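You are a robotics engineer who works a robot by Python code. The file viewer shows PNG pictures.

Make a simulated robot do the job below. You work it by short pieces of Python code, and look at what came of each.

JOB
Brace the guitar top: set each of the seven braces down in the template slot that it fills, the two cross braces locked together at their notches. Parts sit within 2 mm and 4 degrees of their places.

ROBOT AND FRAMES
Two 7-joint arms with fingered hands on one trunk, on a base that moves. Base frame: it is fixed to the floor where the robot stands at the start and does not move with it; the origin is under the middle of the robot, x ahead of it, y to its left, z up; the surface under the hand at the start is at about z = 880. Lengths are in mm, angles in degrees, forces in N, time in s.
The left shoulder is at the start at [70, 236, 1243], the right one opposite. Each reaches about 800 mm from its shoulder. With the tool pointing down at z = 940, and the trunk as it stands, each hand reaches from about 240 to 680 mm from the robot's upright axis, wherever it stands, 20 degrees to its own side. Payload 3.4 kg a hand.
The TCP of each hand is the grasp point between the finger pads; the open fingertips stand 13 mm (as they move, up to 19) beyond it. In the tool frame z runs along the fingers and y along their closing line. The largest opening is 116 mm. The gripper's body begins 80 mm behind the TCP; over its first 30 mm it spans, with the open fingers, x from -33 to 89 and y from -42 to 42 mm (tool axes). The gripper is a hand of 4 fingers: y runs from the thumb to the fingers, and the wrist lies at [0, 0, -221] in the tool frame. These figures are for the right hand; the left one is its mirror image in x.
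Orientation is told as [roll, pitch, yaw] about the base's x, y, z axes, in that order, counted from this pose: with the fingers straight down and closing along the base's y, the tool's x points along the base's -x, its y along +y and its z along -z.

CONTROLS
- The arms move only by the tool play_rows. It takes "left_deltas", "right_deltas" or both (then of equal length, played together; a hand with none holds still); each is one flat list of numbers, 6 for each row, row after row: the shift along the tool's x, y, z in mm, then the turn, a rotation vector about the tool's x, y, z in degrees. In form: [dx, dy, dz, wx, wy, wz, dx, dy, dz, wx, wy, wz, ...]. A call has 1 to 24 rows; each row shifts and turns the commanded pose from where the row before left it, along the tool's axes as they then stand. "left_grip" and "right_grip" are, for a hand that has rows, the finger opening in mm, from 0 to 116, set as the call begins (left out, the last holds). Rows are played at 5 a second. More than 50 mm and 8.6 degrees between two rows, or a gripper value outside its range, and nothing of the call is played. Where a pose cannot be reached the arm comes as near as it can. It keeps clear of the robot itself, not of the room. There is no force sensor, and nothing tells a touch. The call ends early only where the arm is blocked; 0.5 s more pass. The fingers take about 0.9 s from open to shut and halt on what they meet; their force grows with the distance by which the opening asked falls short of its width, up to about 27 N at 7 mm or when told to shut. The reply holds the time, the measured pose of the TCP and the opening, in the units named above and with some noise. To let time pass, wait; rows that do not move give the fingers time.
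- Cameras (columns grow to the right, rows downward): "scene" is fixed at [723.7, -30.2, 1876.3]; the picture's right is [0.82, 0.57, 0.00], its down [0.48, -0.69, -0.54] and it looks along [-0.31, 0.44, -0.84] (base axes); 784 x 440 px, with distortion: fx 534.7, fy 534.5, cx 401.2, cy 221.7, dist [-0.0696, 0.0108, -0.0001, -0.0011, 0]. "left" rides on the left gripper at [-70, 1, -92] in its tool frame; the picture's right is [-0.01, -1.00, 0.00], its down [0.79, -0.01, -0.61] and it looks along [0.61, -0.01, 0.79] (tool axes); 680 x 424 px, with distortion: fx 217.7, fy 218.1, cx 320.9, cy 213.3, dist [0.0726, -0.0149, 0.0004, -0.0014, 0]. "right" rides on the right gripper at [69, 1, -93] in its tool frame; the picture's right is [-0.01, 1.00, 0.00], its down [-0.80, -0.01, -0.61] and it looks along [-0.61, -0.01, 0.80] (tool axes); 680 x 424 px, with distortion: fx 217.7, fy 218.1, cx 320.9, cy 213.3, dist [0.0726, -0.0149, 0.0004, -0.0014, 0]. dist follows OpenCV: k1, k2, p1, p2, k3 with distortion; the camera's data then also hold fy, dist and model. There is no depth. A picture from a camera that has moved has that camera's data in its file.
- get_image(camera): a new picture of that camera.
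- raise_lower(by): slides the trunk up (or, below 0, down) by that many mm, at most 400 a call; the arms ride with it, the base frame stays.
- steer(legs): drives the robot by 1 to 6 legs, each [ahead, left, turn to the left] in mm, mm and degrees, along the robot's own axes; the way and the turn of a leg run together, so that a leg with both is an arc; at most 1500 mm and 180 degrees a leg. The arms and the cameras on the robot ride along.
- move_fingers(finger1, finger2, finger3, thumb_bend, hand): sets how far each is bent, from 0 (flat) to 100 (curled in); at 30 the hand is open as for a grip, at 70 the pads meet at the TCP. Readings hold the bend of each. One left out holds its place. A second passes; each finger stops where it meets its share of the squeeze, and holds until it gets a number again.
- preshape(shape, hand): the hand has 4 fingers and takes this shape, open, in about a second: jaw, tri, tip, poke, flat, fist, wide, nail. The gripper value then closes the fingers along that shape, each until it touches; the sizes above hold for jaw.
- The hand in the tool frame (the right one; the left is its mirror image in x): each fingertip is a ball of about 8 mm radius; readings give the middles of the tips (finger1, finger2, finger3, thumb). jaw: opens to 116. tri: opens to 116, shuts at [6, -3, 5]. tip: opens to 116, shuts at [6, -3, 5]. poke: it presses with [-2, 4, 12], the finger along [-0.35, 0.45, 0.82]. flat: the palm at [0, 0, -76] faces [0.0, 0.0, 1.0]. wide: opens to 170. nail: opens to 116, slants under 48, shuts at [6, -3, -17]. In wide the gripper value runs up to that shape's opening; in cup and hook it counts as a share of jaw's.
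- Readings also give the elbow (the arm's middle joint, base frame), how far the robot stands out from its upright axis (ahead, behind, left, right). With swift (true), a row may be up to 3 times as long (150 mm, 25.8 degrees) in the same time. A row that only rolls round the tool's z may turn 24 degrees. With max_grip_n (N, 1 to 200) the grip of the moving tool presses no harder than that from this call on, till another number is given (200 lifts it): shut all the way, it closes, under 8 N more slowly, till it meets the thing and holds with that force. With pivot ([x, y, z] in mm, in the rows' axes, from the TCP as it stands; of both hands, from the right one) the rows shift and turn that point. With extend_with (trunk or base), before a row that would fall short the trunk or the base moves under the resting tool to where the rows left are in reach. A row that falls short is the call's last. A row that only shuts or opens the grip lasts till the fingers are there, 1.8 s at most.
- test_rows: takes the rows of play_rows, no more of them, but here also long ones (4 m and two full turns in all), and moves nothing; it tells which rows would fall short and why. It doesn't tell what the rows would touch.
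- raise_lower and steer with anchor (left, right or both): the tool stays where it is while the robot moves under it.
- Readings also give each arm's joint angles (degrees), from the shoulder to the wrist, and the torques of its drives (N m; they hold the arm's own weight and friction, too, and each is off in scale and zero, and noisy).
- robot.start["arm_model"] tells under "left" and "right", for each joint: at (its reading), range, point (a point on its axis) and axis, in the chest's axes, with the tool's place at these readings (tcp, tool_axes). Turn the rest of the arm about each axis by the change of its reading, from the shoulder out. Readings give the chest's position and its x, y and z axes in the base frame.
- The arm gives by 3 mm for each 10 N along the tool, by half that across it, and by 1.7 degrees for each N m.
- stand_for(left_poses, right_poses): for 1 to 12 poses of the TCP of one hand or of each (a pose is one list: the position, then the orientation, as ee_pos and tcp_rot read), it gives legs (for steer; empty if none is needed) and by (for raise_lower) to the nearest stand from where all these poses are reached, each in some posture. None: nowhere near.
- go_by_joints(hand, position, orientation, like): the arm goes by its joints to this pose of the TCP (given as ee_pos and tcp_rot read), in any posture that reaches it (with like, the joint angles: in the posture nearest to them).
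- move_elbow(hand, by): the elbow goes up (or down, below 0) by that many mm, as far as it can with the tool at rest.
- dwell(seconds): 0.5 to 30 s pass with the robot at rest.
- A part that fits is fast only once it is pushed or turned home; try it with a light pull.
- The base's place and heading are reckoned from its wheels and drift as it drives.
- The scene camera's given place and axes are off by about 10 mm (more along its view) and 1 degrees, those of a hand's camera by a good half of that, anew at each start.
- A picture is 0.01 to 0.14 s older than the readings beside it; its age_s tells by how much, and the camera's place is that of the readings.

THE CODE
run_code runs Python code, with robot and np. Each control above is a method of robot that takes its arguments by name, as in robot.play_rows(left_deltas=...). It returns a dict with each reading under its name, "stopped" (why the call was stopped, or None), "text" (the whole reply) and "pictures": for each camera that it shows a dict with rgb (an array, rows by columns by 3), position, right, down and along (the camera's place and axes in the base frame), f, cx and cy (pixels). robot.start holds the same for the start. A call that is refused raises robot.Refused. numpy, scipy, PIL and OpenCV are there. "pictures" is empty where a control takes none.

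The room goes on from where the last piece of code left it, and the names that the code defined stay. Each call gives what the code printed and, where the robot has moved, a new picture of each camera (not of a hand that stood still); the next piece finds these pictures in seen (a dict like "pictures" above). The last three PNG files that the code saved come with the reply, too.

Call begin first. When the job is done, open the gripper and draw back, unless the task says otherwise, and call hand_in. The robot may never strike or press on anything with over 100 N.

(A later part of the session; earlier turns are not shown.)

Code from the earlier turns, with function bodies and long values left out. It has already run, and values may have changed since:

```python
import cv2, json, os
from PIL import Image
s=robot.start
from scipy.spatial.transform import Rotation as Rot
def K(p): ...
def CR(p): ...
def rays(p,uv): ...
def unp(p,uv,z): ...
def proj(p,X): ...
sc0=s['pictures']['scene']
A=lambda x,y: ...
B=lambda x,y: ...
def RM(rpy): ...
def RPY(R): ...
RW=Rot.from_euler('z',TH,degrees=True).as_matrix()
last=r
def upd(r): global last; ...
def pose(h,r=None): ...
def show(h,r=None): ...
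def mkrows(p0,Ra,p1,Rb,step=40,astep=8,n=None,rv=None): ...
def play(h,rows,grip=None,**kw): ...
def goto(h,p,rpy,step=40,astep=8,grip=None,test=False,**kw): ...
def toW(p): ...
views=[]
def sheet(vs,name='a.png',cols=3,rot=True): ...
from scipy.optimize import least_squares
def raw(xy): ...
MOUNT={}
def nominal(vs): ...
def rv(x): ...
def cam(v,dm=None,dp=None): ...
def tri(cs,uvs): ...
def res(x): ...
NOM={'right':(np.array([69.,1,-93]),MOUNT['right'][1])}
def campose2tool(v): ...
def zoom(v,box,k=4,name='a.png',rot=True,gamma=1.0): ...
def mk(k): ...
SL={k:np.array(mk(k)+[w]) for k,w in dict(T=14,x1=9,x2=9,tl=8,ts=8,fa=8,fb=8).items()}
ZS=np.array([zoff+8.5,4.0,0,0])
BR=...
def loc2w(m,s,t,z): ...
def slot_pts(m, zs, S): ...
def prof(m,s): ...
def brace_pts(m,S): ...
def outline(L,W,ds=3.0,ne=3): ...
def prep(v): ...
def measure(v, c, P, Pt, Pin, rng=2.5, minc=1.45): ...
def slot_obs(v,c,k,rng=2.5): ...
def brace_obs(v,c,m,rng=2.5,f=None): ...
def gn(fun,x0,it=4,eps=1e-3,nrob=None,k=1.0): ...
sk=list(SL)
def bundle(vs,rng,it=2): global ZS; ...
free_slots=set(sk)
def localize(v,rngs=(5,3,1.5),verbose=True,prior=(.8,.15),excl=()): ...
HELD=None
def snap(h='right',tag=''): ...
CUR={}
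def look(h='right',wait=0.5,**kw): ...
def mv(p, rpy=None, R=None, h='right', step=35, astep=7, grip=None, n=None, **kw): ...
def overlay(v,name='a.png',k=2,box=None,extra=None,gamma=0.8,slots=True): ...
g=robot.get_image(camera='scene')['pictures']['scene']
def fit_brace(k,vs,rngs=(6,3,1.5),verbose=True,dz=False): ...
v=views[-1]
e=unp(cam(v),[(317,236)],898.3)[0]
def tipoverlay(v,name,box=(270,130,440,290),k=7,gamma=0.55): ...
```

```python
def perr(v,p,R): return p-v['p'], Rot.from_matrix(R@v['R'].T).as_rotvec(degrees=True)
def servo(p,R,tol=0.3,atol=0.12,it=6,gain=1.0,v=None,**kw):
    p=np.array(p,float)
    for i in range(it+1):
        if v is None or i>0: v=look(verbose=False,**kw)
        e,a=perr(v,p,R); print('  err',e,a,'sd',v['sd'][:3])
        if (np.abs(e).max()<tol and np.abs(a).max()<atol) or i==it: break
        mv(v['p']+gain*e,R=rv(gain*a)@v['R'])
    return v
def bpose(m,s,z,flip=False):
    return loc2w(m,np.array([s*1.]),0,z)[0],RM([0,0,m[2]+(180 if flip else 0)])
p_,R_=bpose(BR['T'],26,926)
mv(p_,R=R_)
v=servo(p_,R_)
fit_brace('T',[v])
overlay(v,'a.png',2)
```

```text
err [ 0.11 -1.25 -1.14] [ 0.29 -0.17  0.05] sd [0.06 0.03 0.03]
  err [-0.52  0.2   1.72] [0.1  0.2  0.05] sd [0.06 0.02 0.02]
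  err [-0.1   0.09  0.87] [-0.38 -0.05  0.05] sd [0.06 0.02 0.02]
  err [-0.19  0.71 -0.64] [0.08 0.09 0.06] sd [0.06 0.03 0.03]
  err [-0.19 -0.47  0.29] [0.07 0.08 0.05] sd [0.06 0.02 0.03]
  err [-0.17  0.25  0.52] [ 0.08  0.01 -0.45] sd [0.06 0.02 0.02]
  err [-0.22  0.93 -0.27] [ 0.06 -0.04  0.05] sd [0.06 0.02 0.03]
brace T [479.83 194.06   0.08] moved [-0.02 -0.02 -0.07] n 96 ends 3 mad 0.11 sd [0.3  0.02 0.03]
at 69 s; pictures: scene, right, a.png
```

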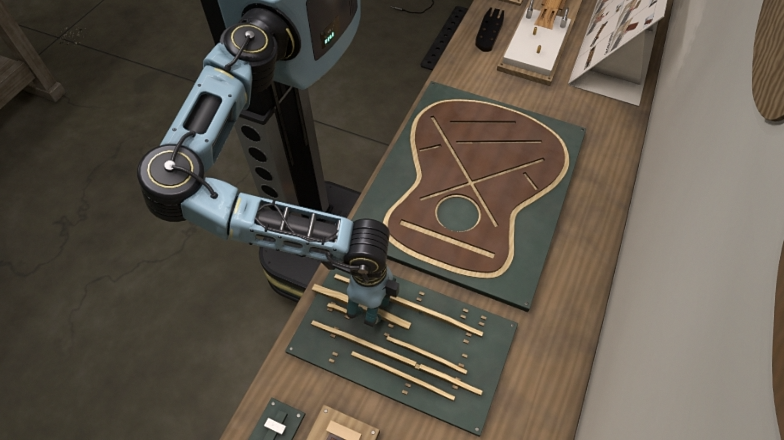

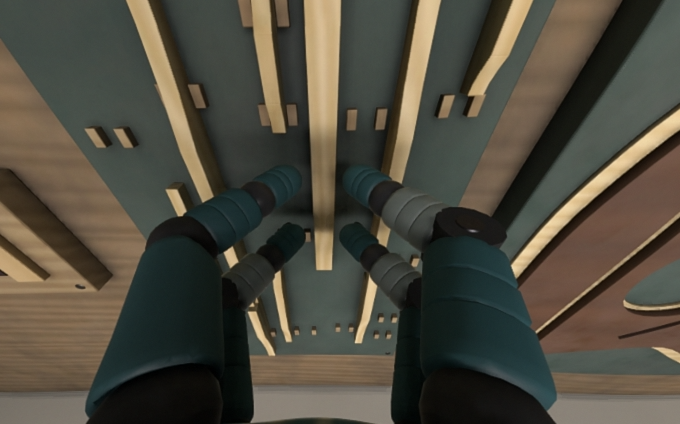

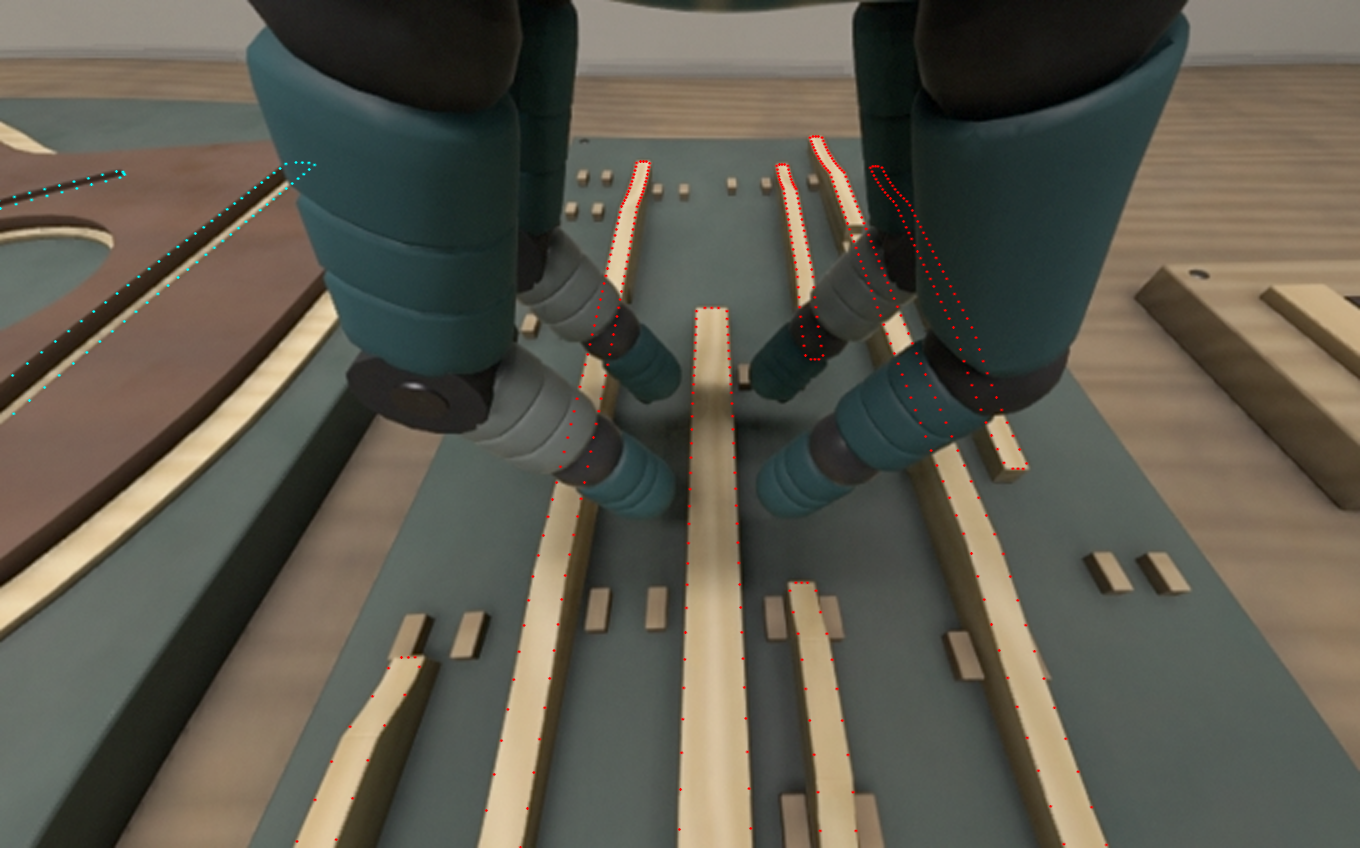

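```python
def st(tag,wait=0.5):
    v=look(verbose=False,wait=wait); print(tag,v['p'],RPY(v['R']),last['right_joint angles'],last['chest position'][2]); return v
for i in range(4): st('rest',1.0)
for i in range(6):
    play('right',[[0,0.4,0,0,0,0]]); st('+y')
for i in range(6):
    play('right',[[0,-0.4,0,0,0,0]]); st('-y')
for i in range(5):
    play('right',[[0,0,0.8,0,0,0]]); st('+z')
for i in range(4):
    play('right',[[0,0,0,0,0,0.15]]); st('+yaw')
for i in range(4):
    play('right',[[0,0,0,0,0,-0.15]]); st('-yaw')
```

```text
rest [506.03 193.19 926.24] [-0.05  0.05  0.1 ] [71.5, 87.5, -87.8, 104.4, 85.0, -74.5, -72.4] 1243.2
rest [506.04 193.2  926.24] [-0.05  0.05  0.1 ] [71.5, 87.5, -87.8, 104.4, 85.0, -74.5, -72.4] 1243.2
rest [506.05 193.19 926.25] [-0.05  0.05  0.1 ] [71.6, 87.5, -87.8, 104.4, 85.0, -74.5, -72.4] 1243.2
rest [506.05 193.2  926.24] [-0.05  0.05  0.1 ] [71.5, 87.5, -87.8, 104.4, 85.0, -74.5, -72.4] 1243.2
+y [505.71 193.63 926.73] [-0.06  0.04  0.1 ] [71.6, 87.6, -87.8, 104.5, 85.0, -74.5, -72.3] 1243.2
+y [505.31 194.1  926.17] [-0.07  0.06  0.1 ] [71.5, 87.6, -87.8, 104.6, 84.9, -74.4, -72.2] 1243.2
+y [504.87 194.54 925.63] [-0.06  0.05  0.1 ] [71.4, 87.7, -87.8, 104.8, 84.9, -74.3, -72.1] 1243.2
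+y [504.93 194.55 925.65] [-0.07  0.05  0.1 ] [71.4, 87.7, -87.8, 104.8, 84.9, -74.3, -72.1] 1243.2
+y [505.56 195.48 926.17] [-0.07  0.05  0.11] [71.5, 87.5, -87.8, 104.8, 84.9, -74.5, -71.9] 1243.2
+y [506.1  196.37 925.61] [-0.08  0.06  0.1 ] [71.4, 87.3, -87.8, 104.8, 84.8, -74.4, -71.8] 1243.2
-y [506.51 195.   926.13] [-0.05  0.05  0.11] [71.5, 87.4, -87.7, 104.5, 84.9, -74.5, -72.0] 1243.2
-y [506.61 194.55 925.56] [-0.07  0.06  0.11] [71.4, 87.3, -87.7, 104.4, 84.9, -74.4, -72.1] 1243.2
-y [506.62 194.55 925.6 ] [-0.07  0.05  0.1 ] [71.4, 87.3, -87.7, 104.4, 84.9, -74.4, -72.1] 1243.2
-y [506.61 194.56 925.6 ] [-0.07  0.05  0.1 ] [71.4, 87.3, -87.7, 104.4, 84.9, -74.4, -72.1] 1243.2
-y [506.62 194.55 925.6 ] [-0.07  0.05  0.1 ] [71.4, 87.3, -87.7, 104.4, 84.9, -74.4, -72.1] 1243.2
-y [505.28 194.59 925.06] [-0.07  0.06  0.1 ] [71.3, 87.6, -87.8, 104.7, 84.9, -74.3, -72.0] 1243.2
+z [505.34 194.18 924.52] [-0.06  0.06  0.1 ] [71.3, 87.5, -87.8, 104.6, 84.9, -74.2, -72.1] 1243.2
+z [505.26 193.75 923.99] [-0.07  0.06  0.11] [71.2, 87.5, -87.9, 104.4, 84.9, -74.1, -72.2] 1243.2
+z [506.26 193.76 923.45] [-0.07  0.05  0.11] [71.2, 87.3, -87.9, 104.2, 84.8, -74.1, -72.3] 1243.2
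+z [506.34 193.3  922.91] [-0.06  0.06  0.11] [71.1, 87.3, -87.9, 104.1, 84.8, -74.0, -72.3] 1243.2
+z [505.87 193.81 922.38] [-0.08  0.06  0.1 ] [71.1, 87.3, -87.9, 104.2, 84.8, -73.9, -72.2] 1243.2
+yaw [505.53 194.25 921.84] [-0.07  0.05  0.1 ] [71.0, 87.3, -88.0, 104.3, 84.7, -73.8, -72.1] 1243.2
+yaw [505.55 193.83 921.31] [-0.06  0.11 -0.41] [70.9, 87.3, -88.0, 104.2, 84.8, -73.8, -71.7] 1243.2
+yaw [505.55 193.8  921.32] [-0.06  0.11 -0.4 ] [70.9, 87.3, -88.0, 104.2, 84.8, -73.8, -71.7] 1243.2
+yaw [505.22 194.24 921.82] [-0.07  0.11 -0.41] [71.0, 87.3, -87.9, 104.4, 84.7, -73.8, -71.6] 1243.2
-yaw [506.15 194.24 922.33] [-0.07  0.11 -0.4 ] [71.0, 87.2, -87.9, 104.2, 84.8, -74.0, -71.7] 1243.2
-yaw [505.29 193.37 922.79] [-0.07  0.12 -0.41] [71.0, 87.4, -87.8, 104.3, 84.8, -74.0, -71.8] 1243.2
-yaw [505.28 193.42 922.79] [-0.07  0.12 -0.41] [71.0, 87.4, -87.8, 104.3, 84.8, -74.0, -71.8] 1243.2
-yaw [504.95 193.91 922.25] [-0.06  0.17  0.11] [70.9, 87.4, -87.9, 104.3, 84.8, -73.9, -72.2] 1243.2
at 96 s; pictures: scene, right
```

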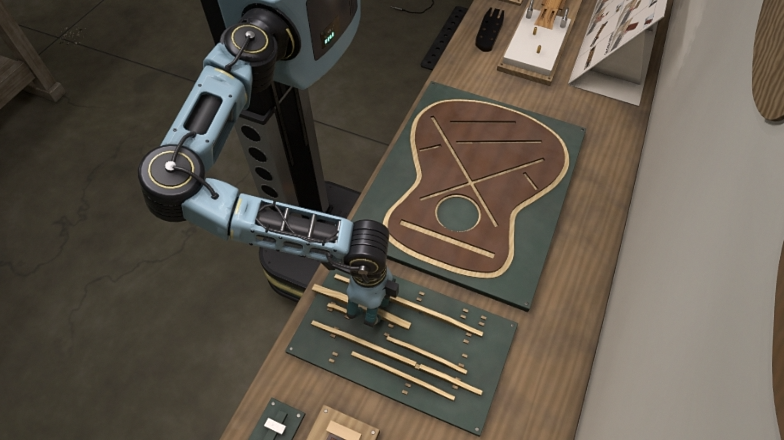

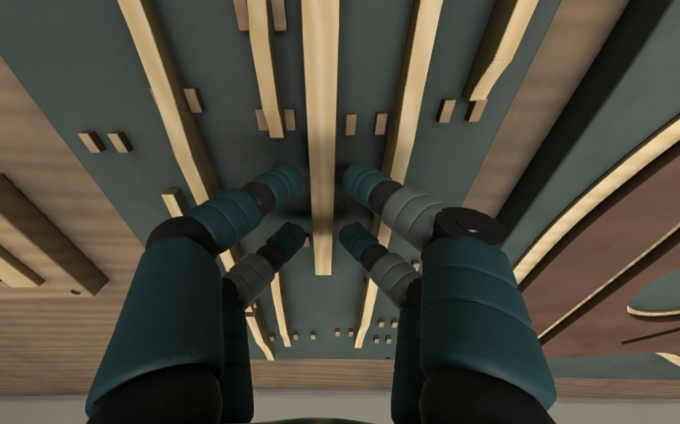

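```python
play('right',[[0]*6]*4,grip=17)
v=look(); fit_brace('T',[v]); print(v['w'],v['tips'])
p_,R_=bpose(BR['T'],26,915)
mv(p_,R=R_); v=servo(p_,R_,tol=0.7,atol=0.35,it=3,gain=0.7)
fit_brace('T',[v])
p_,R_=bpose(BR['T'],26,906.8)
mv(p_,R=R_,step=4); v=servo(p_,R_,tol=0.6,atol=0.35,it=3,gain=0.7)
fit_brace('T',[v]); fit_brace('xA',[v])
overlay(v,'a.png',2)
```

```text
loc [504.95 193.89 922.27] [-0.07  0.17  0.1 ] n 605 mad 0.08 dp [ 0.02 -0.53  0.65  0.04  0.07  0.  ] sd [0.06 0.02 0.02 0.03 0.01 0.01]
brace T [479.73 194.06   0.08] moved [-0.1  -0.01 -0.01] n 96 ends 3 mad 0.11 sd [0.3  0.02 0.03]
16.9 [[ 19.8  17.5   4.7]
 [-19.1  17.3   4.5]
 [-19.  -15.9   4.3]
 [ 18.3 -17.3   4.7]]
  err [-0.15  0.3  -0.73] [ 0.06 -0.17 -0.02] sd [0.06 0.02 0.02]
  err [ 0.16 -0.2  -0.19] [ 0.07 -0.18 -0.03] sd [0.06 0.02 0.02]
brace T [479.73 194.05   0.09] moved [-0.   -0.    0.01] n 92 ends 3 mad 0.10 sd [0.3  0.02 0.03]
  err [-0.97  0.86  0.65] [-0.15  0.23 -0.02] sd [0.05 0.01 0.02]
  err [-0.66  0.46  0.06] [-0.14  0.24 -0.01] sd [0.05 0.01 0.02]
  err [0.75 0.42 0.53] [ 0.06 -0.27  0.  ] sd [0.06 0.01 0.02]
  err [ 0.07 -0.49  0.04] [-0.14  0.13 -0.01] sd [0.06 0.01 0.02]
brace T [479.66 194.05   0.09] moved [-0.07 -0.   -0.  ] n 92 ends 3 mad 0.10 sd [0.3  0.02 0.03]
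brace xA [561.19 233.81   0.17] moved [-0.01  0.01  0.  ] n 147 ends 3 mad 0.10 sd [0.44 0.02 0.02]
at 104 s; pictures: scene, right, a.png
```

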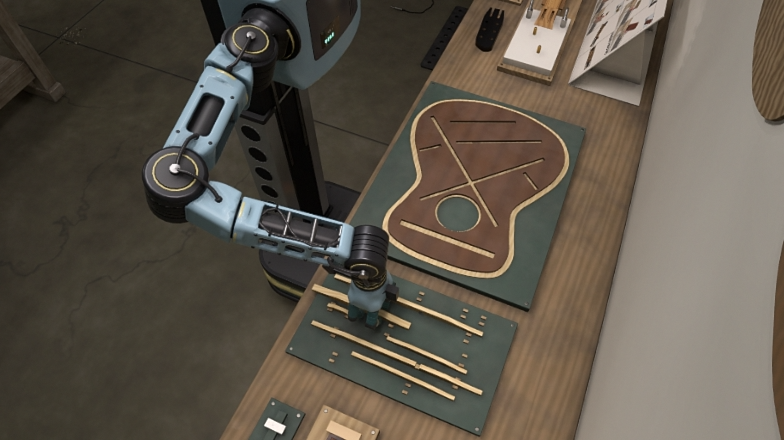

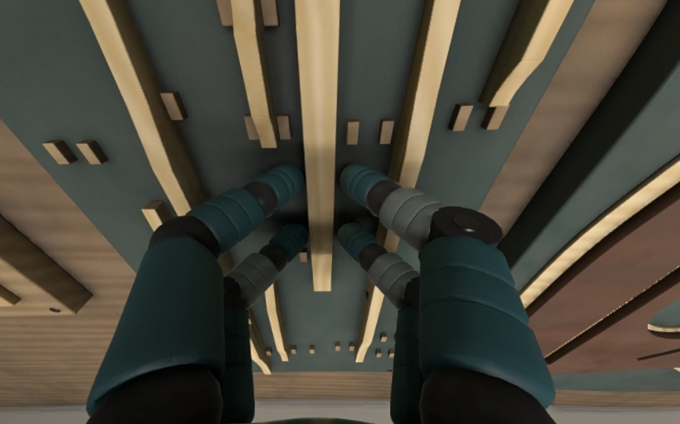

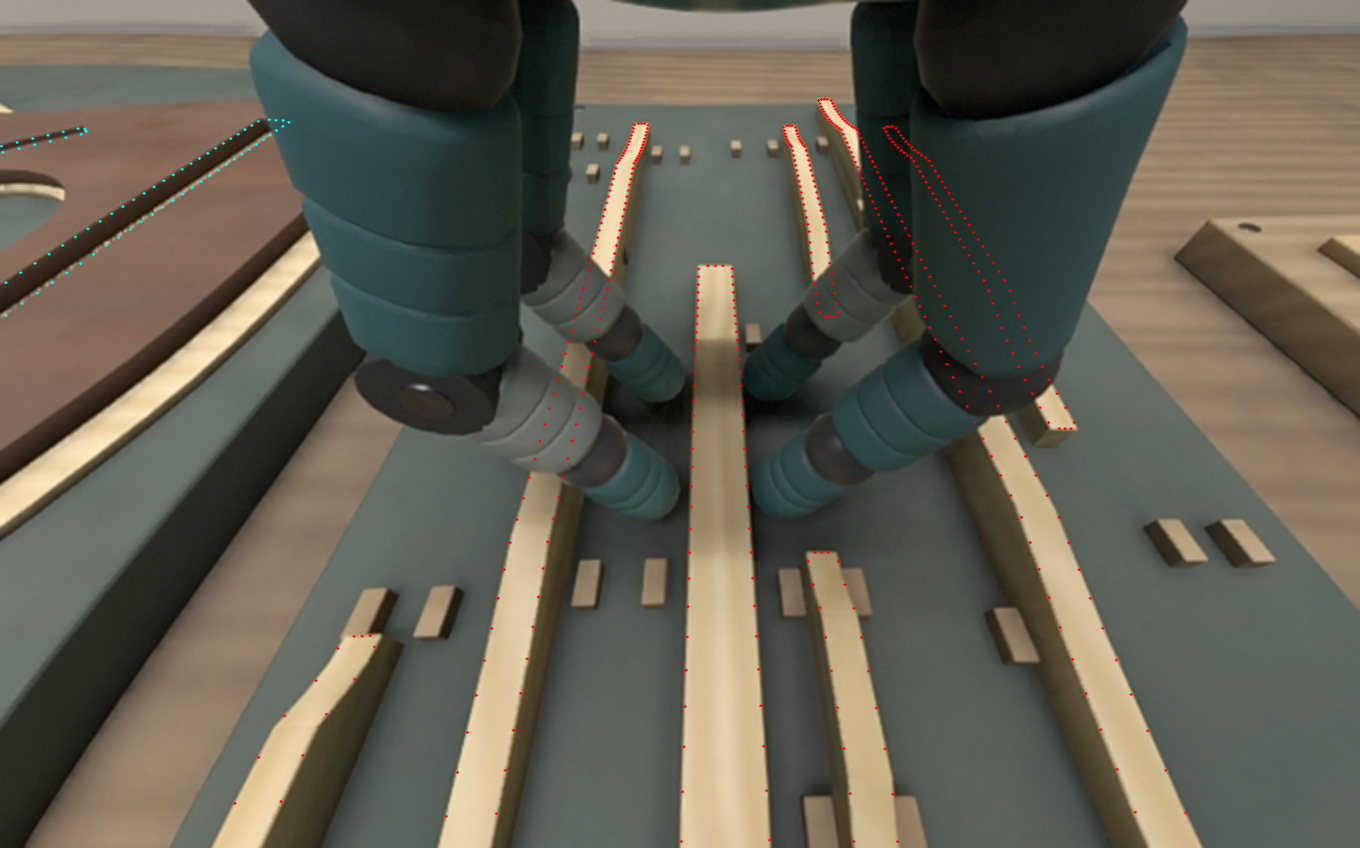

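```python
G={}
def local_pts(m,S):   # brace frame: origin mid-bottom
    s=S[:,0]*m[3]/2
    return np.c_[s,S[:,1]*m[4]/2,prof(m,s)-(m[6]-8.0)]
def set_held(k,v):
    global HELD
    m=BR[k];Rb=rv([0,0,m[2]]);pb=np.array([m[0],m[1],m[6]-8.0])
    G.update(k=k,R=v['R'].T@Rb,t=v['R'].T@(pb-v['p']));G['R0']=G['R'].copy();G['t0']=G['t'].copy();HELD=k
def held_world(v): return v['p']+v['R']@G['t'],v['R']@G['R']
def fit_held(v,rngs=(4,2,1.5),pr=(0.4,1.0,0.4,1.0,0.5,1.0),verbose=True):
    m=BR[G['k']];c=cam(v);pr=np.array(pr)
    def gp(x):
        dR=rv(x[3:]);piv=np.array([0,0,4.5])
        return piv+dR@(G['t0']-piv)+x[:3],dR@G['R0']
    def f(x,S):
        t,R=gp(x);return (local_pts(m,S)@R.T+t)@v['R'].T+v['p']
    x=G.get('x',np.zeros(6)) if G.get('xk')==G['k'] else np.zeros(6)
    for rng in rngs:
        S,M,N=brace_obs(v,c,m,rng,lambda S:f(x,S))
        fun=lambda x:np.r_[((proj(c,f(x,S))-M)*N).sum(1)/.4,x/pr]
        x,r_,C=gn(fun,x,3,nrob=len(S),k=1 if rng<2 else 2)
    G['t'],G['R']=gp(x);G['x']=x;G['xk']=G['k']
    v['held']=f(x,outline(m[3],m[4],ds=4)[0])
    if verbose: print('held x',x,'n',len(S),'ends',(np.abs(S[:,0])==1).sum(),'mad %.2f'%(np.median(np.abs(r_[:len(S)]))*.4),'sd',np.sqrt(np.diag(C)))
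    return x
set_held('T',v); print(G['t'])
play('right',[[0]*6]*6,grip=0,max_grip_n=12)
v=look(); print(v['w'],v['tips']); fit_held(v)
mv(v['p']+[0,0,12],step=4); v=look(); fit_held(v); print(v['w'],v['tips'])
mv(v['p']+[0,0,30],step=15); v=look(); fit_held(v)
overlay(v,'a.png',2,extra=v['held'])
```

```text
[26.04 -0.53 16.42]
loc [505.63 194.56 906.73] [ 0.13 -0.14  0.1 ] n 452 mad 0.10 dp [-0.15  0.07  0.64  0.07 -0.04 -0.05] sd [0.06 0.02 0.02 0.03 0.01 0.01]
10.6 [[ 18.6  11.5   4. ]
 [-19.3  12.1   5.5]
 [-19.2 -12.2   4.1]
 [ 19.2 -12.2   4. ]]
held x [-0.1   0.85 -0.75  0.72  0.51 -0.11] n 81 ends 3 mad 0.10 sd [0.37 0.03 0.2  0.73 0.18 0.05]
loc [504.87 194.74 919.22] [ 0.12 -0.14  0.09] n 473 mad 0.10 dp [ 0.95 -0.26 -0.06  0.09  0.   -0.07] sd [0.06 0.03 0.02 0.03 0.01 0.01]
held x [-0.08  0.78 -0.79  0.7   0.48 -0.24] n 83 ends 3 mad 0.13 sd [0.37 0.03 0.2  0.72 0.18 0.05]
10.5 [[ 18.6  11.5   4. ]
 [-19.3  12.1   5.5]
 [-19.2 -12.2   4.1]
 [ 19.1 -11.7   3.9]]
loc [506.59 192.57 948.17] [ 0.14 -0.14  0.1 ] n 493 mad 0.09 dp [-0.22 -0.23  0.74  0.08  0.   -0.08] sd [0.07 0.05 0.03 0.05 0.02 0.01]
held x [-0.1   0.79 -0.77  0.75  0.48 -0.25] n 80 ends 3 mad 0.13 sd [0.37 0.03 0.2  0.73 0.18 0.05]
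at 109 s; pictures: scene, right, a.png
```

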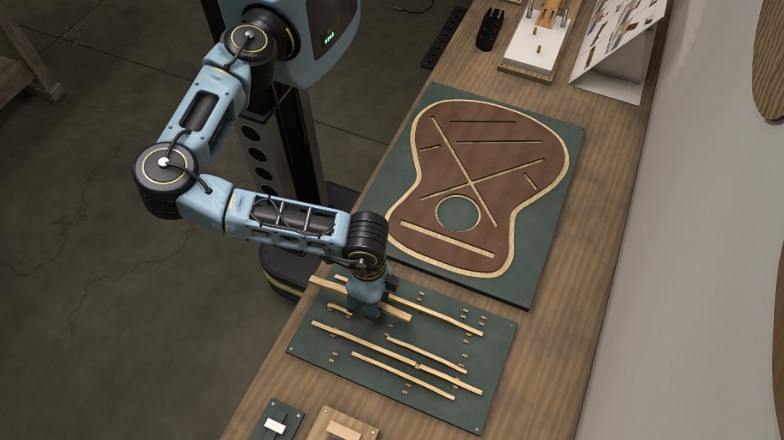

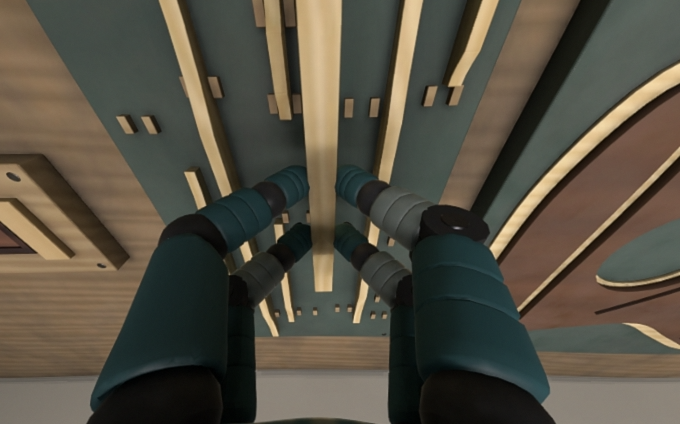

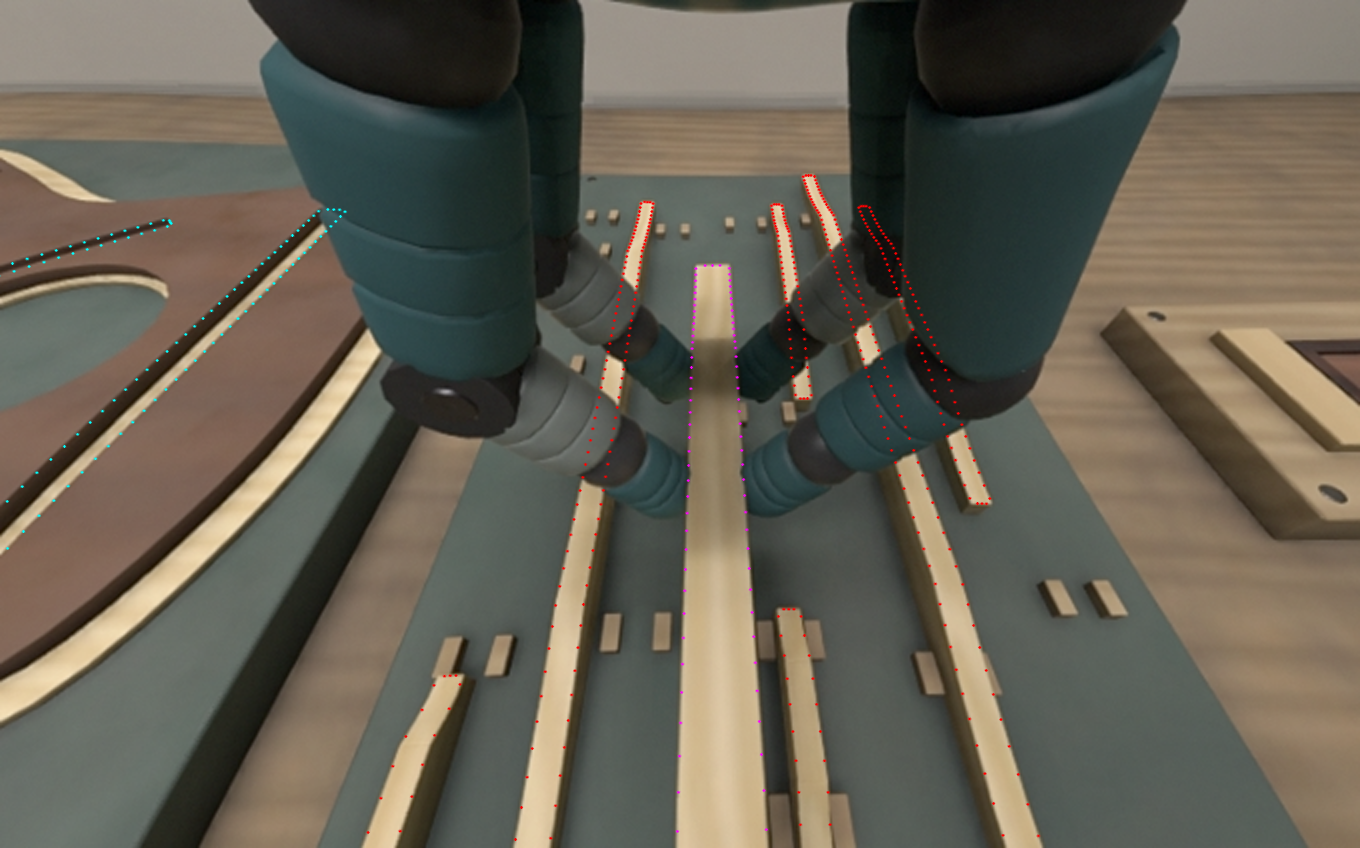

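```python
# bias of the in-hand fit, from the picture just before closing
vb=[q for q in views if q['w']>16 and q['w']<18][-1]
G['xk']=None; xb=fit_held(vb).copy(); G['xk']=None; fit_held(v)
G['xb']=xb*np.array([1,0,1,1,1,0])
def gpose():
    x=G['x']-G['xb'];dR=rv(x[3:]);piv=np.array([0,0,4.5])
    return piv+dR@(G['t0']-piv)+x[:3],dR@G['R0']
def zrim(sk_): return slot_pts(SL[sk_],ZS,np.array([[0,0,0.]]))[0,2]
def place_pose(sk_,h,flip=False,pitch=0,ds=0,dt=0,dyaw=0):
    # hand pose that puts the brace's mid-bottom h above the slot rim; pitch>0 lowers the brace's +s end
    m=SL[sk_];t,R=gpose()
    Rb=rv([0,0,m[2]+(180 if flip else 0)+dyaw])@rv([0,pitch,0])
    pb=np.array([m[0],m[1],zrim(sk_)+h])+rv([0,0,m[2]+(180 if flip else 0)])@[ds,dt,0]
    Rh=Rb@R.T
    return pb-Rh@t,Rh
def rel(v,sk_,flip=False,verbose=True):
    m=SL[sk_];t,R=gpose();L=BR[G['k']][3]
    Rs=rv([0,0,m[2]+(180 if flip else 0)]);o=np.array([m[0],m[1],zrim(sk_)])
    E=((np.array([[-L/2,0,0],[L/2,0,0]])@R.T+t)@v['R'].T+v['p']-o)@Rs; E[:,0]-=[-L/2,L/2]
    roll=np.degrees(np.arcsin((Rs.T@v['R']@R)[2,1]))
    if verbose: print('   ends(s,t,h) -',E[0],'+',E[1],'roll %.1f'%roll,'x',G['x']-G['xb'])
    return E
mv(v['p']+[0,0,15])
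p_,R_=place_pose('T',40); mv(p_,R=R_); v=look(); fit_held(v); rel(v,'T')
p_,R_=place_pose('T',8); mv(p_,R=R_,step=12); v=look(excl=('T',)); fit_held(v); rel(v,'T')
overlay(v,'a.png',2,extra=v['held'])
```

```text
held x [-0.02  0.   -0.21  0.11  0.16 -0.  ] n 91 ends 3 mad 0.10 sd [0.37 0.03 0.2  0.68 0.18 0.04]
held x [-0.1   0.79 -0.77  0.75  0.48 -0.25] n 80 ends 3 mad 0.13 sd [0.37 0.03 0.2  0.73 0.18 0.05]
loc [603.63 403.45 960.56] [ 0.53 -0.41  0.01] n 354 mad 0.08 dp [-0.64 -0.07  0.35 -0.13  0.04 -0.01] sd [0.18 0.08 0.13 0.03 0.03 0.02]
held x [-0.25  0.2  -0.96  0.26 -0.24 -0.78] n 77 ends 3 mad 0.13 sd [0.37 0.03 0.2  0.72 0.19 0.05]
   ends(s,t,h) - [-2.16  0.27 37.25] + [-2.18  1.95 39.77] roll 0.2 x [-0.24  0.2  -0.75  0.14 -0.4  -0.78]
loc [608.63 403.54 929.15] [ 0.32  0.28 -0.47] n 229 mad 0.10 dp [-0.11 -0.79  0.15 -0.06  0.07 -0.  ] sd [0.19 0.09 0.1  0.03 0.03 0.03]
held x [-0.46  0.34 -1.16 -0.12 -0.59 -0.6 ] n 86 ends 3 mad 0.13 sd [0.37 0.03 0.2  0.68 0.19 0.04]
   ends(s,t,h) - [2.93 2.01 6.81] + [2.92 1.25 8.08] roll 0.4 x [-0.45  0.34 -0.95 -0.23 -0.75 -0.6 ]
at 114 s; pictures: scene, right, a.png
```

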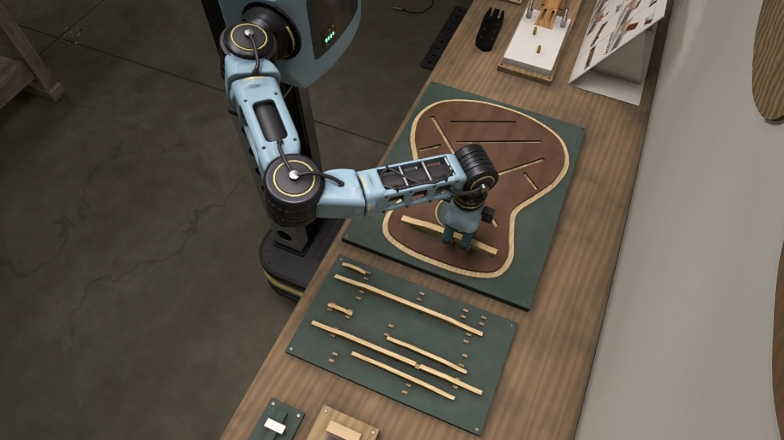

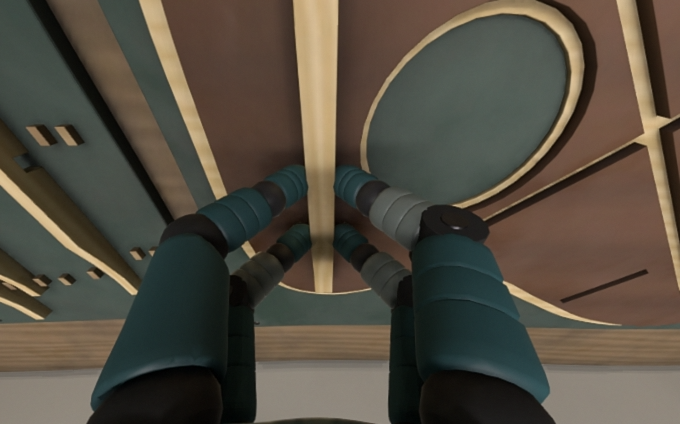

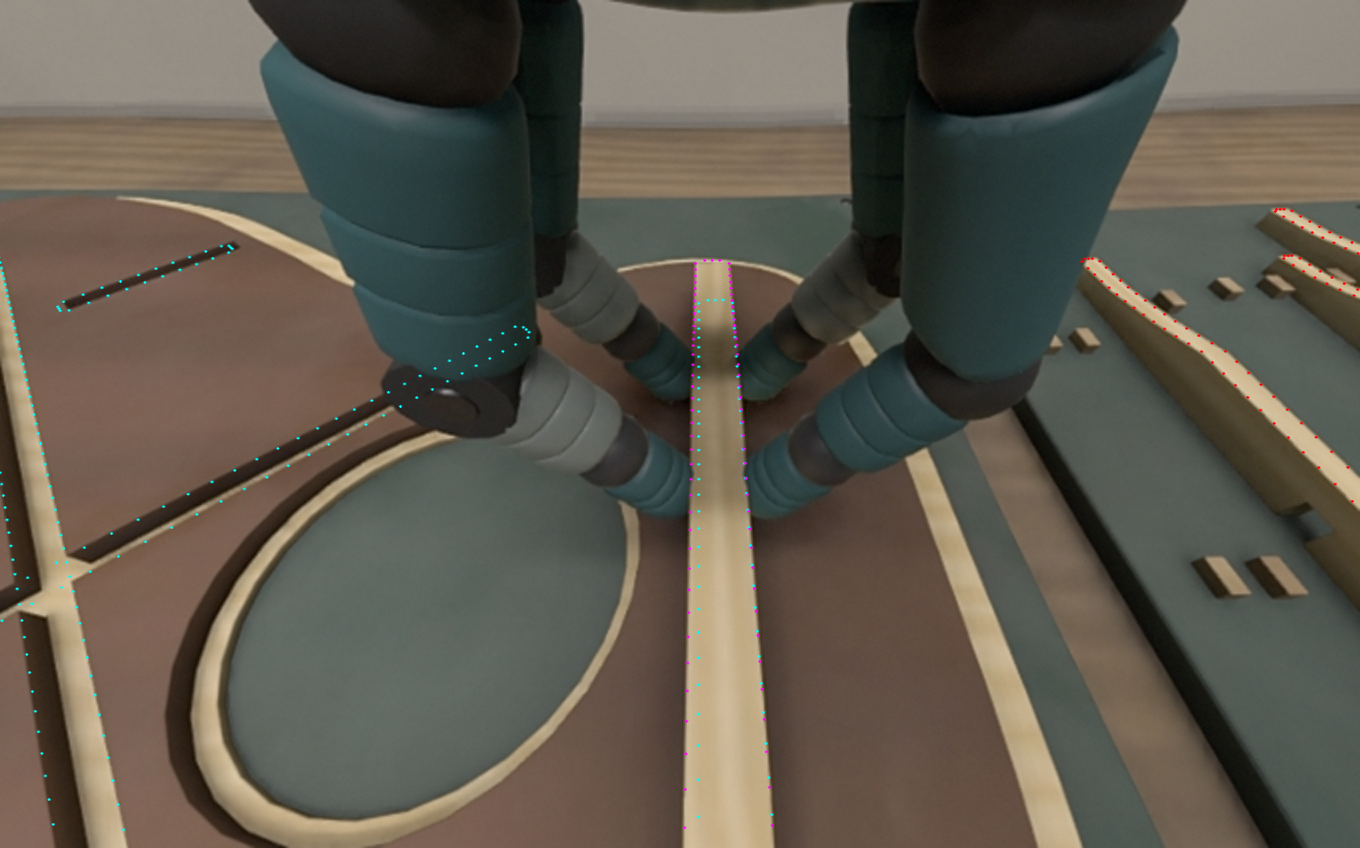

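```python
zoom(v,(300,100,410,180),8,'a.png')
g=robot.get_image(camera='left'); q=toW(g['pictures']['left'])
lp,lR=pose('left')
sL=toW(s['pictures']['left']); lp0,lR0=pose('left',s)
U,_,Vt=np.linalg.svd(lR0.T@CR(sL)); NOM['left']=(np.array([-70.,1,-92]),U@Vt); MOUNT['left']=(NOM['left'][0].copy(),NOM['left'][1].copy())
print(lR0.T@(sL['position']-lp0),NOM['left'][1])
CUR['left']=pose('left')
upd(robot.preshape(shape='wide',hand='left'))
print(goto('left',[560,800,1080],[0,0,60],test=True))
mv([560,800,1080],[0,0,60],h='left'); show('left')
print(goto('left',[590,580,970],[0,0,90],test=True))
```

```text
[-69.16   1.3  -90.78] [[-0.01  0.79  0.61]
 [-1.   -0.01 -0.01]
 [-0.   -0.61  0.79]]
every row is in reach
left fingertips at the last pose, as now bent (base frame): [[302.0, 944.0, 1094.0], [290.0, 908.0, 1094.0], [468.0, 849.0, 1094.0], [479.0, 886.0, 1093.0]]
left [ 563.04  803.01 1081.7 ] [ 0.1 -0.1 60. ] w 167.1 q [-45.4, 146.1, 46.8, 105.4, -57.3, 69.5, 21.2]
left hand would fall short: row 2, 3, 4, 5, 6, 7 (row 2: joint 1, 2 at its end (1 is at the shoulder); short by 18.0 mm and 2.0 degrees; another posture of the arm reaches the last pose; with extend_with the robot looks for a place from which the rows are in reach)
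left fingertips at the last pose, as now bent (base frame): [[362.0, 683.0, 982.0], [369.0, 646.0, 982.0], [553.0, 684.0, 984.0], [544.0, 721.0, 982.0]]
at 118 s; pictures: scene, left, a.png
```

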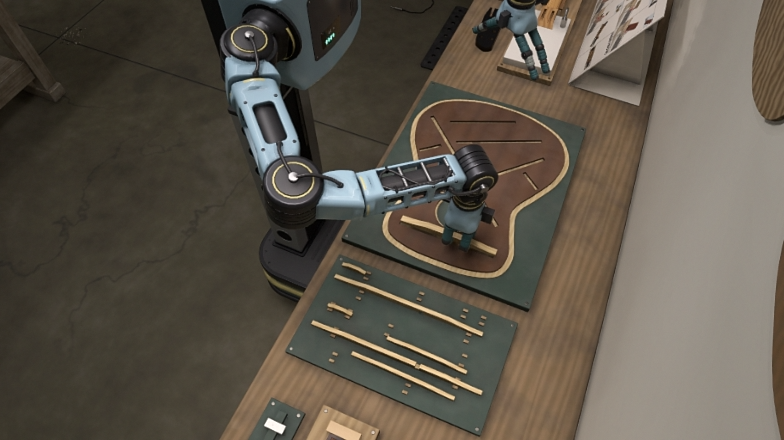

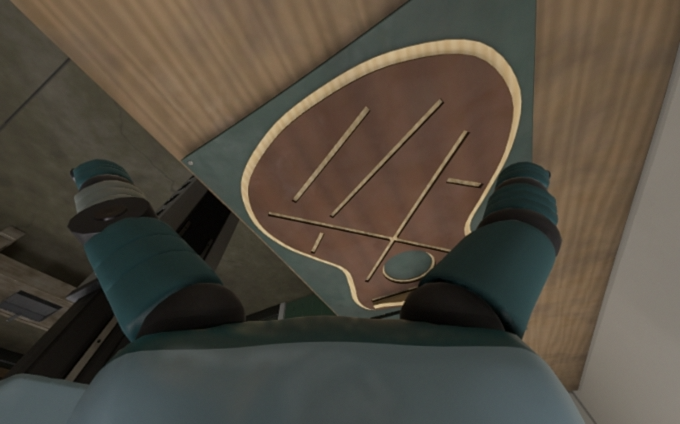

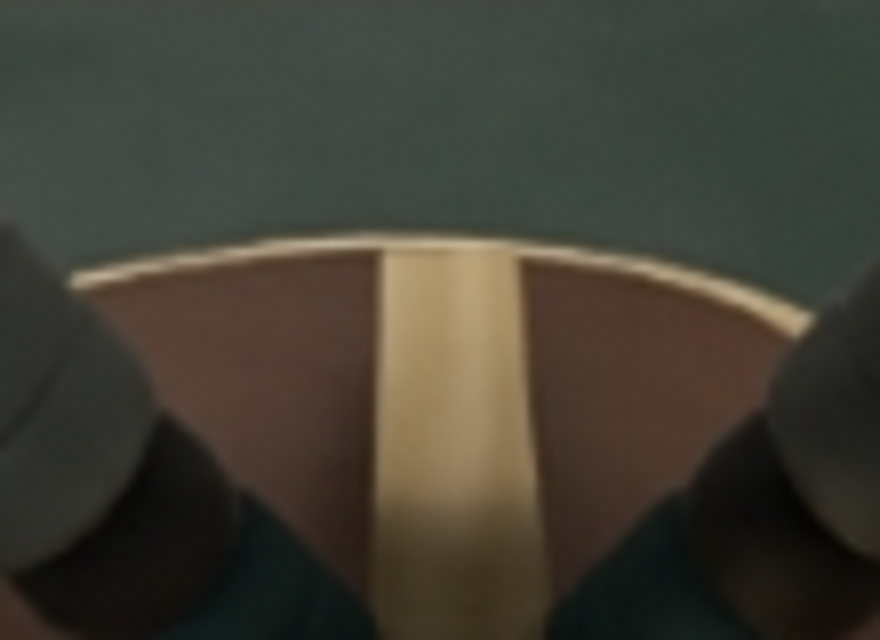

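```python
print(RW.T@np.array(last['left_elbow']))
print(unp(toW(sc0),[(570,85),(640,105),(500,66),(548,82)],880))
r=upd(robot.move_elbow(hand='left',by=-150)); show('left'); print(RW.T@np.array(last['left_elbow']))
print(goto('left',[590,580,970],[0,0,90],test=True))
```

```text
[ 358.13 1012.82 1395.9 ]
[[693.92 985.92 880.  ]
 [882.15 989.27 880.  ]
 [498.76 980.37 880.  ]
 [636.42 972.68 880.  ]]
left [ 564.02  802.8  1081.5 ] [ 0.1  0.  60.1] w 167.1 q [-65.3, 136.7, 71.3, 105.4, -73.3, 84.3, 28.2]
[ 378.23 1044.81 1326.  ]
left hand would fall short: row 2, 3, 4, 5, 6, 7 (row 2: joint 1, 2 at its end (1 is at the shoulder); short by 18.0 mm and 2.0 degrees; another posture of the arm reaches the last pose; with extend_with the robot looks for a place from which the rows are in reach)
left fingertips at the last pose, as now bent (base frame): [[360.0, 684.0, 982.0], [368.0, 646.0, 982.0], [552.0, 684.0, 984.0], [542.0, 721.0, 982.0]]
at 119 s; pictures: scene
```

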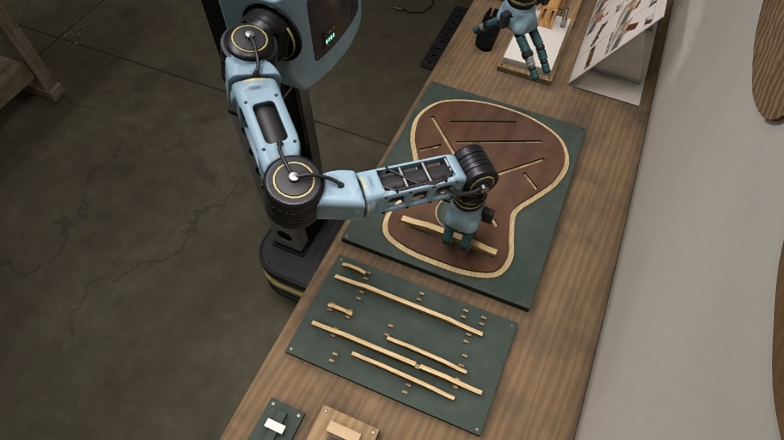

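```python
AM=s['arm_model']
def fk(h,q,full=False):
    m=AM[h];R=np.eye(3);t=np.zeros(3);pts=[]
    for i in range(7):
        a=np.array(m['axis'][i]);a/=np.linalg.norm(a);p=np.array(m['point'][i])
        pts.append(R@p+t)
        Ri=rv(a*(q[i]-m['at'][i])); t=R@(p-Ri@p)+t; R=R@Ri
    Cx=RW.T@np.array(last['chest axes']).T;cp=RW.T@np.array(last['chest position'])
    P=cp+Cx@(R@np.array(m['tcp'])+t);Rt=Cx@R@np.array(m['tool_axes']).T
    return (P,Rt,cp+np.array(pts)@Cx.T) if full else (P,Rt)
def ik(h,p,R,like):
    lo,hi=np.array(AM[h]['range']).T
    f=lambda q:np.r_[fk(h,q)[0]-p,5*Rot.from_matrix(fk(h,q)[1]@R.T).as_rotvec(degrees=True),0.01*(q-like)]
    o=least_squares(f,np.clip(like,lo+1,hi-1),bounds=(lo,hi));return o.x,np.abs(o.fun[:6]).max()
q0=np.array(last['left_joint angles']); print(fk('left',q0)[0])
for like in ([85,50,-90,105,-85,88,20],[85,50,90,105,-85,88,20],[85,50,-90,105,85,-88,-100]):
    q1,e=ik('left',np.array([500,900,1130.]),RM([0,0,60]),np.array(like,float)); print(q1,e,fk('left',q1,True)[2][3])
    if e<1:
        for a in np.linspace(0,1,7):
            P,_,pts=fk('left',q0+(q1-q0)*a,True); print('   ',P,pts[3],pts[5])
```

```text
[ 562.67  800.42 1083.2 ]
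[ 99.2   68.2  -79.81 119.77 -77.4  104.32  23.25] 0.0007510159840080632 [ 302.56 1117.75 1270.35]
    [ 562.67  800.42 1083.2 ] [ 379.2  1042.32 1327.26] [ 562.5   799.78 1304.61]
    [ 564.56  948.98 1134.55] [ 300.52 1085.44 1370.59] [ 548.43  909.03 1351.72]
    [ 522.85 1042.52 1153.26] [ 225.45 1119.8  1358.1 ] [ 508.39 1007.06 1371.33]
    [ 490.25 1060.63 1132.21] [ 187.95 1141.3  1307.76] [ 477.94 1058.99 1353.27]
    [ 488.5  1016.66 1109.32] [ 201.37 1147.62 1255.94] [ 480.6  1048.92 1328.22]
    [ 497.96  948.54 1110.47] [ 250.99 1138.95 1238.15] [ 498.64  985.95 1328.7 ]
    [ 500.  900. 1130.] [ 302.56 1117.75 1270.35] [ 499.97  900.04 1351.4 ]
[-29.1  120.25  41.6  119.77 -63.06  84.21  16.05] 0.002432177685022907 [ 271.14 1100.68 1369.18]
    [ 562.67  800.42 1083.2 ] [ 379.2  1042.32 1327.26] [ 562.5   799.78 1304.61]
    [ 556.55  823.56 1094.03] [ 362.88 1053.07 1341.48] [ 554.5   817.41 1315.34]
    [ 548.34  844.69 1103.95] [ 345.28 1063.48 1352.92] [ 545.44  835.22 1325.13]
    [ 538.24  863.28 1112.66] [ 326.85 1073.5  1361.45] [ 535.33  852.8  1333.79]
    [ 526.57  878.92 1119.95] [ 308.03 1083.07 1366.99] [ 524.26  869.72 1341.15]
    [ 513.7   891.24 1125.73] [ 289.31 1092.15 1369.54] [ 512.4   885.59 1347.06]
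    [ 500.  900. 1130.] [ 271.14 1100.68 1369.18] [ 499.97  900.04 1351.4 ]
[  96.28   67.96  -76.55  119.74  101.95 -105.32 -156.55] 0.0012886797162536823 [ 304.19 1117.36 1265.59]
    [ 562.67  800.42 1083.2 ] [ 379.2  1042.32 1327.26] [ 562.5   799.78 1304.61]
    [ 599.25  787.81 1172.41] [ 301.43 1085.46 1369.67] [ 548.67  908.05 1351.32]
    [ 665.92  856.83 1320.89] [ 227.2  1119.77 1357.43] [ 509.34 1005.1  1371.09]
    [ 694.53 1015.92 1382.64] [ 189.52 1141.24 1307.72] [ 478.91 1057.2  1353.89]
    [ 694.58 1080.37 1281.37] [ 201.96 1147.58 1255.61] [ 480.74 1048.47 1329.09]
    [ 641.05  979.36 1159.74] [ 251.11 1138.85 1236.  ] [ 498.42  986.73 1328.92]
    [ 500.  900. 1130.] [ 304.19 1117.36 1265.59] [ 500.08  900.1  1351.4 ]
at 119 s; pictures: none, as the robot has not moved
```

```python
def gojoint(h,p,R,like):
    r=upd(robot.go_by_joints(hand=h,position=[float(x) for x in RW@np.array(p,float)],orientation=[float(x) for x in RPY(RW@R)],like=[float(x) for x in like]))
    CUR[h]=(np.array(p,float),R); return r
r=gojoint('left',[500,900,1130],RM([0,0,60]),[99.2,68.2,-79.8,119.8,-77.4,104.3,23.3]); show('left')
RL=rv([-20,0,0])@RM([0,0,90])
print(RL[:,2])
mv([580,700,1040],R=RL,h='left'); show('left')
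mv([585,545,965],R=RL,h='left',step=25); show('left')
vl=snap('left')
```

```text
left [ 499.99  899.5  1129.2 ] [ 0.2  0.2 60.1] w 167.1 q [96.2, 67.7, -76.9, 120.1, -78.0, 105.1, 24.1]
[ 0.   -0.34 -0.94]
left [ 579.06  698.9  1037.1 ] [ 0.1 20.1 90.3] w 167.1 q [84.1, 38.9, -82.8, 100.9, -84.2, 76.6, 60.7]
left [585.5  544.58 963.5 ] [ 0.1 20.  90.3] w 167.1 q [78.8, 9.3, -88.7, 78.0, -93.1, 68.6, 67.3]
at 129 s; pictures: scene, left
```

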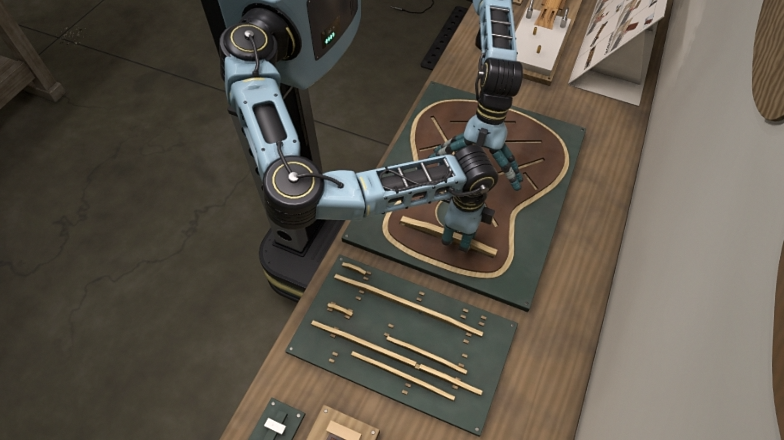

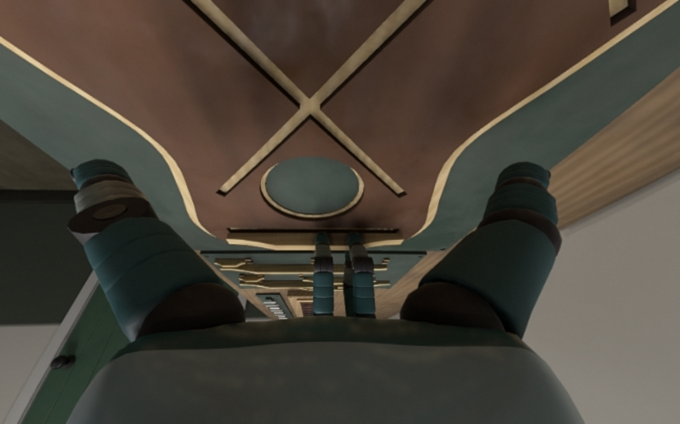

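```python
mv([585,505,935],R=RL,h='left',step=15); show('left')
def lookL(rngs=(12,6,3,1.5),wait=0.5,verbose=True,**kw):
    if wait: upd(robot.dwell(seconds=wait))
    v=snap('left'); v['dp']=np.array(LDP,float)
    localize(v,rngs=rngs,prior=(5,1),verbose=verbose,**kw); return v
LDP=np.zeros(6)
vl=lookL(excl=('T',))
v=look(excl=('T',)); fit_held(v); rel(v,'T')
im=overlay(vl,None,4,(160,130,480,330),extra=v['held'])
Image.fromarray(np.ascontiguousarray(im[::-1,::-1])).save('a.png')
```

```text
left [585.13 504.32 932.8 ] [ 0.  20.  90.3] w 167.1 q [76.0, 0.1, -90.4, 67.3, -94.7, 65.7, 65.8]
loc [586.67 505.86 943.35] [-0.41 19.91 90.6 ] n 515 mad 0.23 dp [ 1.03  1.18 10.26  0.06 -0.44  0.47] sd [0.03 0.06 0.17 0.03 0.03 0.02]
loc [608.6  401.73 928.98] [ 0.43  0.27 -0.49] n 183 mad 0.11 dp [-0.97 -0.89 -0.41 -0.1   0.06 -0.01] sd [0.21 0.1  0.11 0.04 0.03 0.03]
held x [-0.42  0.7  -1.21  0.39 -0.59 -0.87] n 86 ends 3 mad 0.13 sd [0.37 0.03 0.2  0.68 0.19 0.04]
   ends(s,t,h) - [ 2.86 -0.11  6.67] + [2.86 0.07 7.99] roll 0.0 x [-0.41  0.7  -1.    0.28 -0.75 -0.87]
at 132 s; pictures: scene, left, a.png
```

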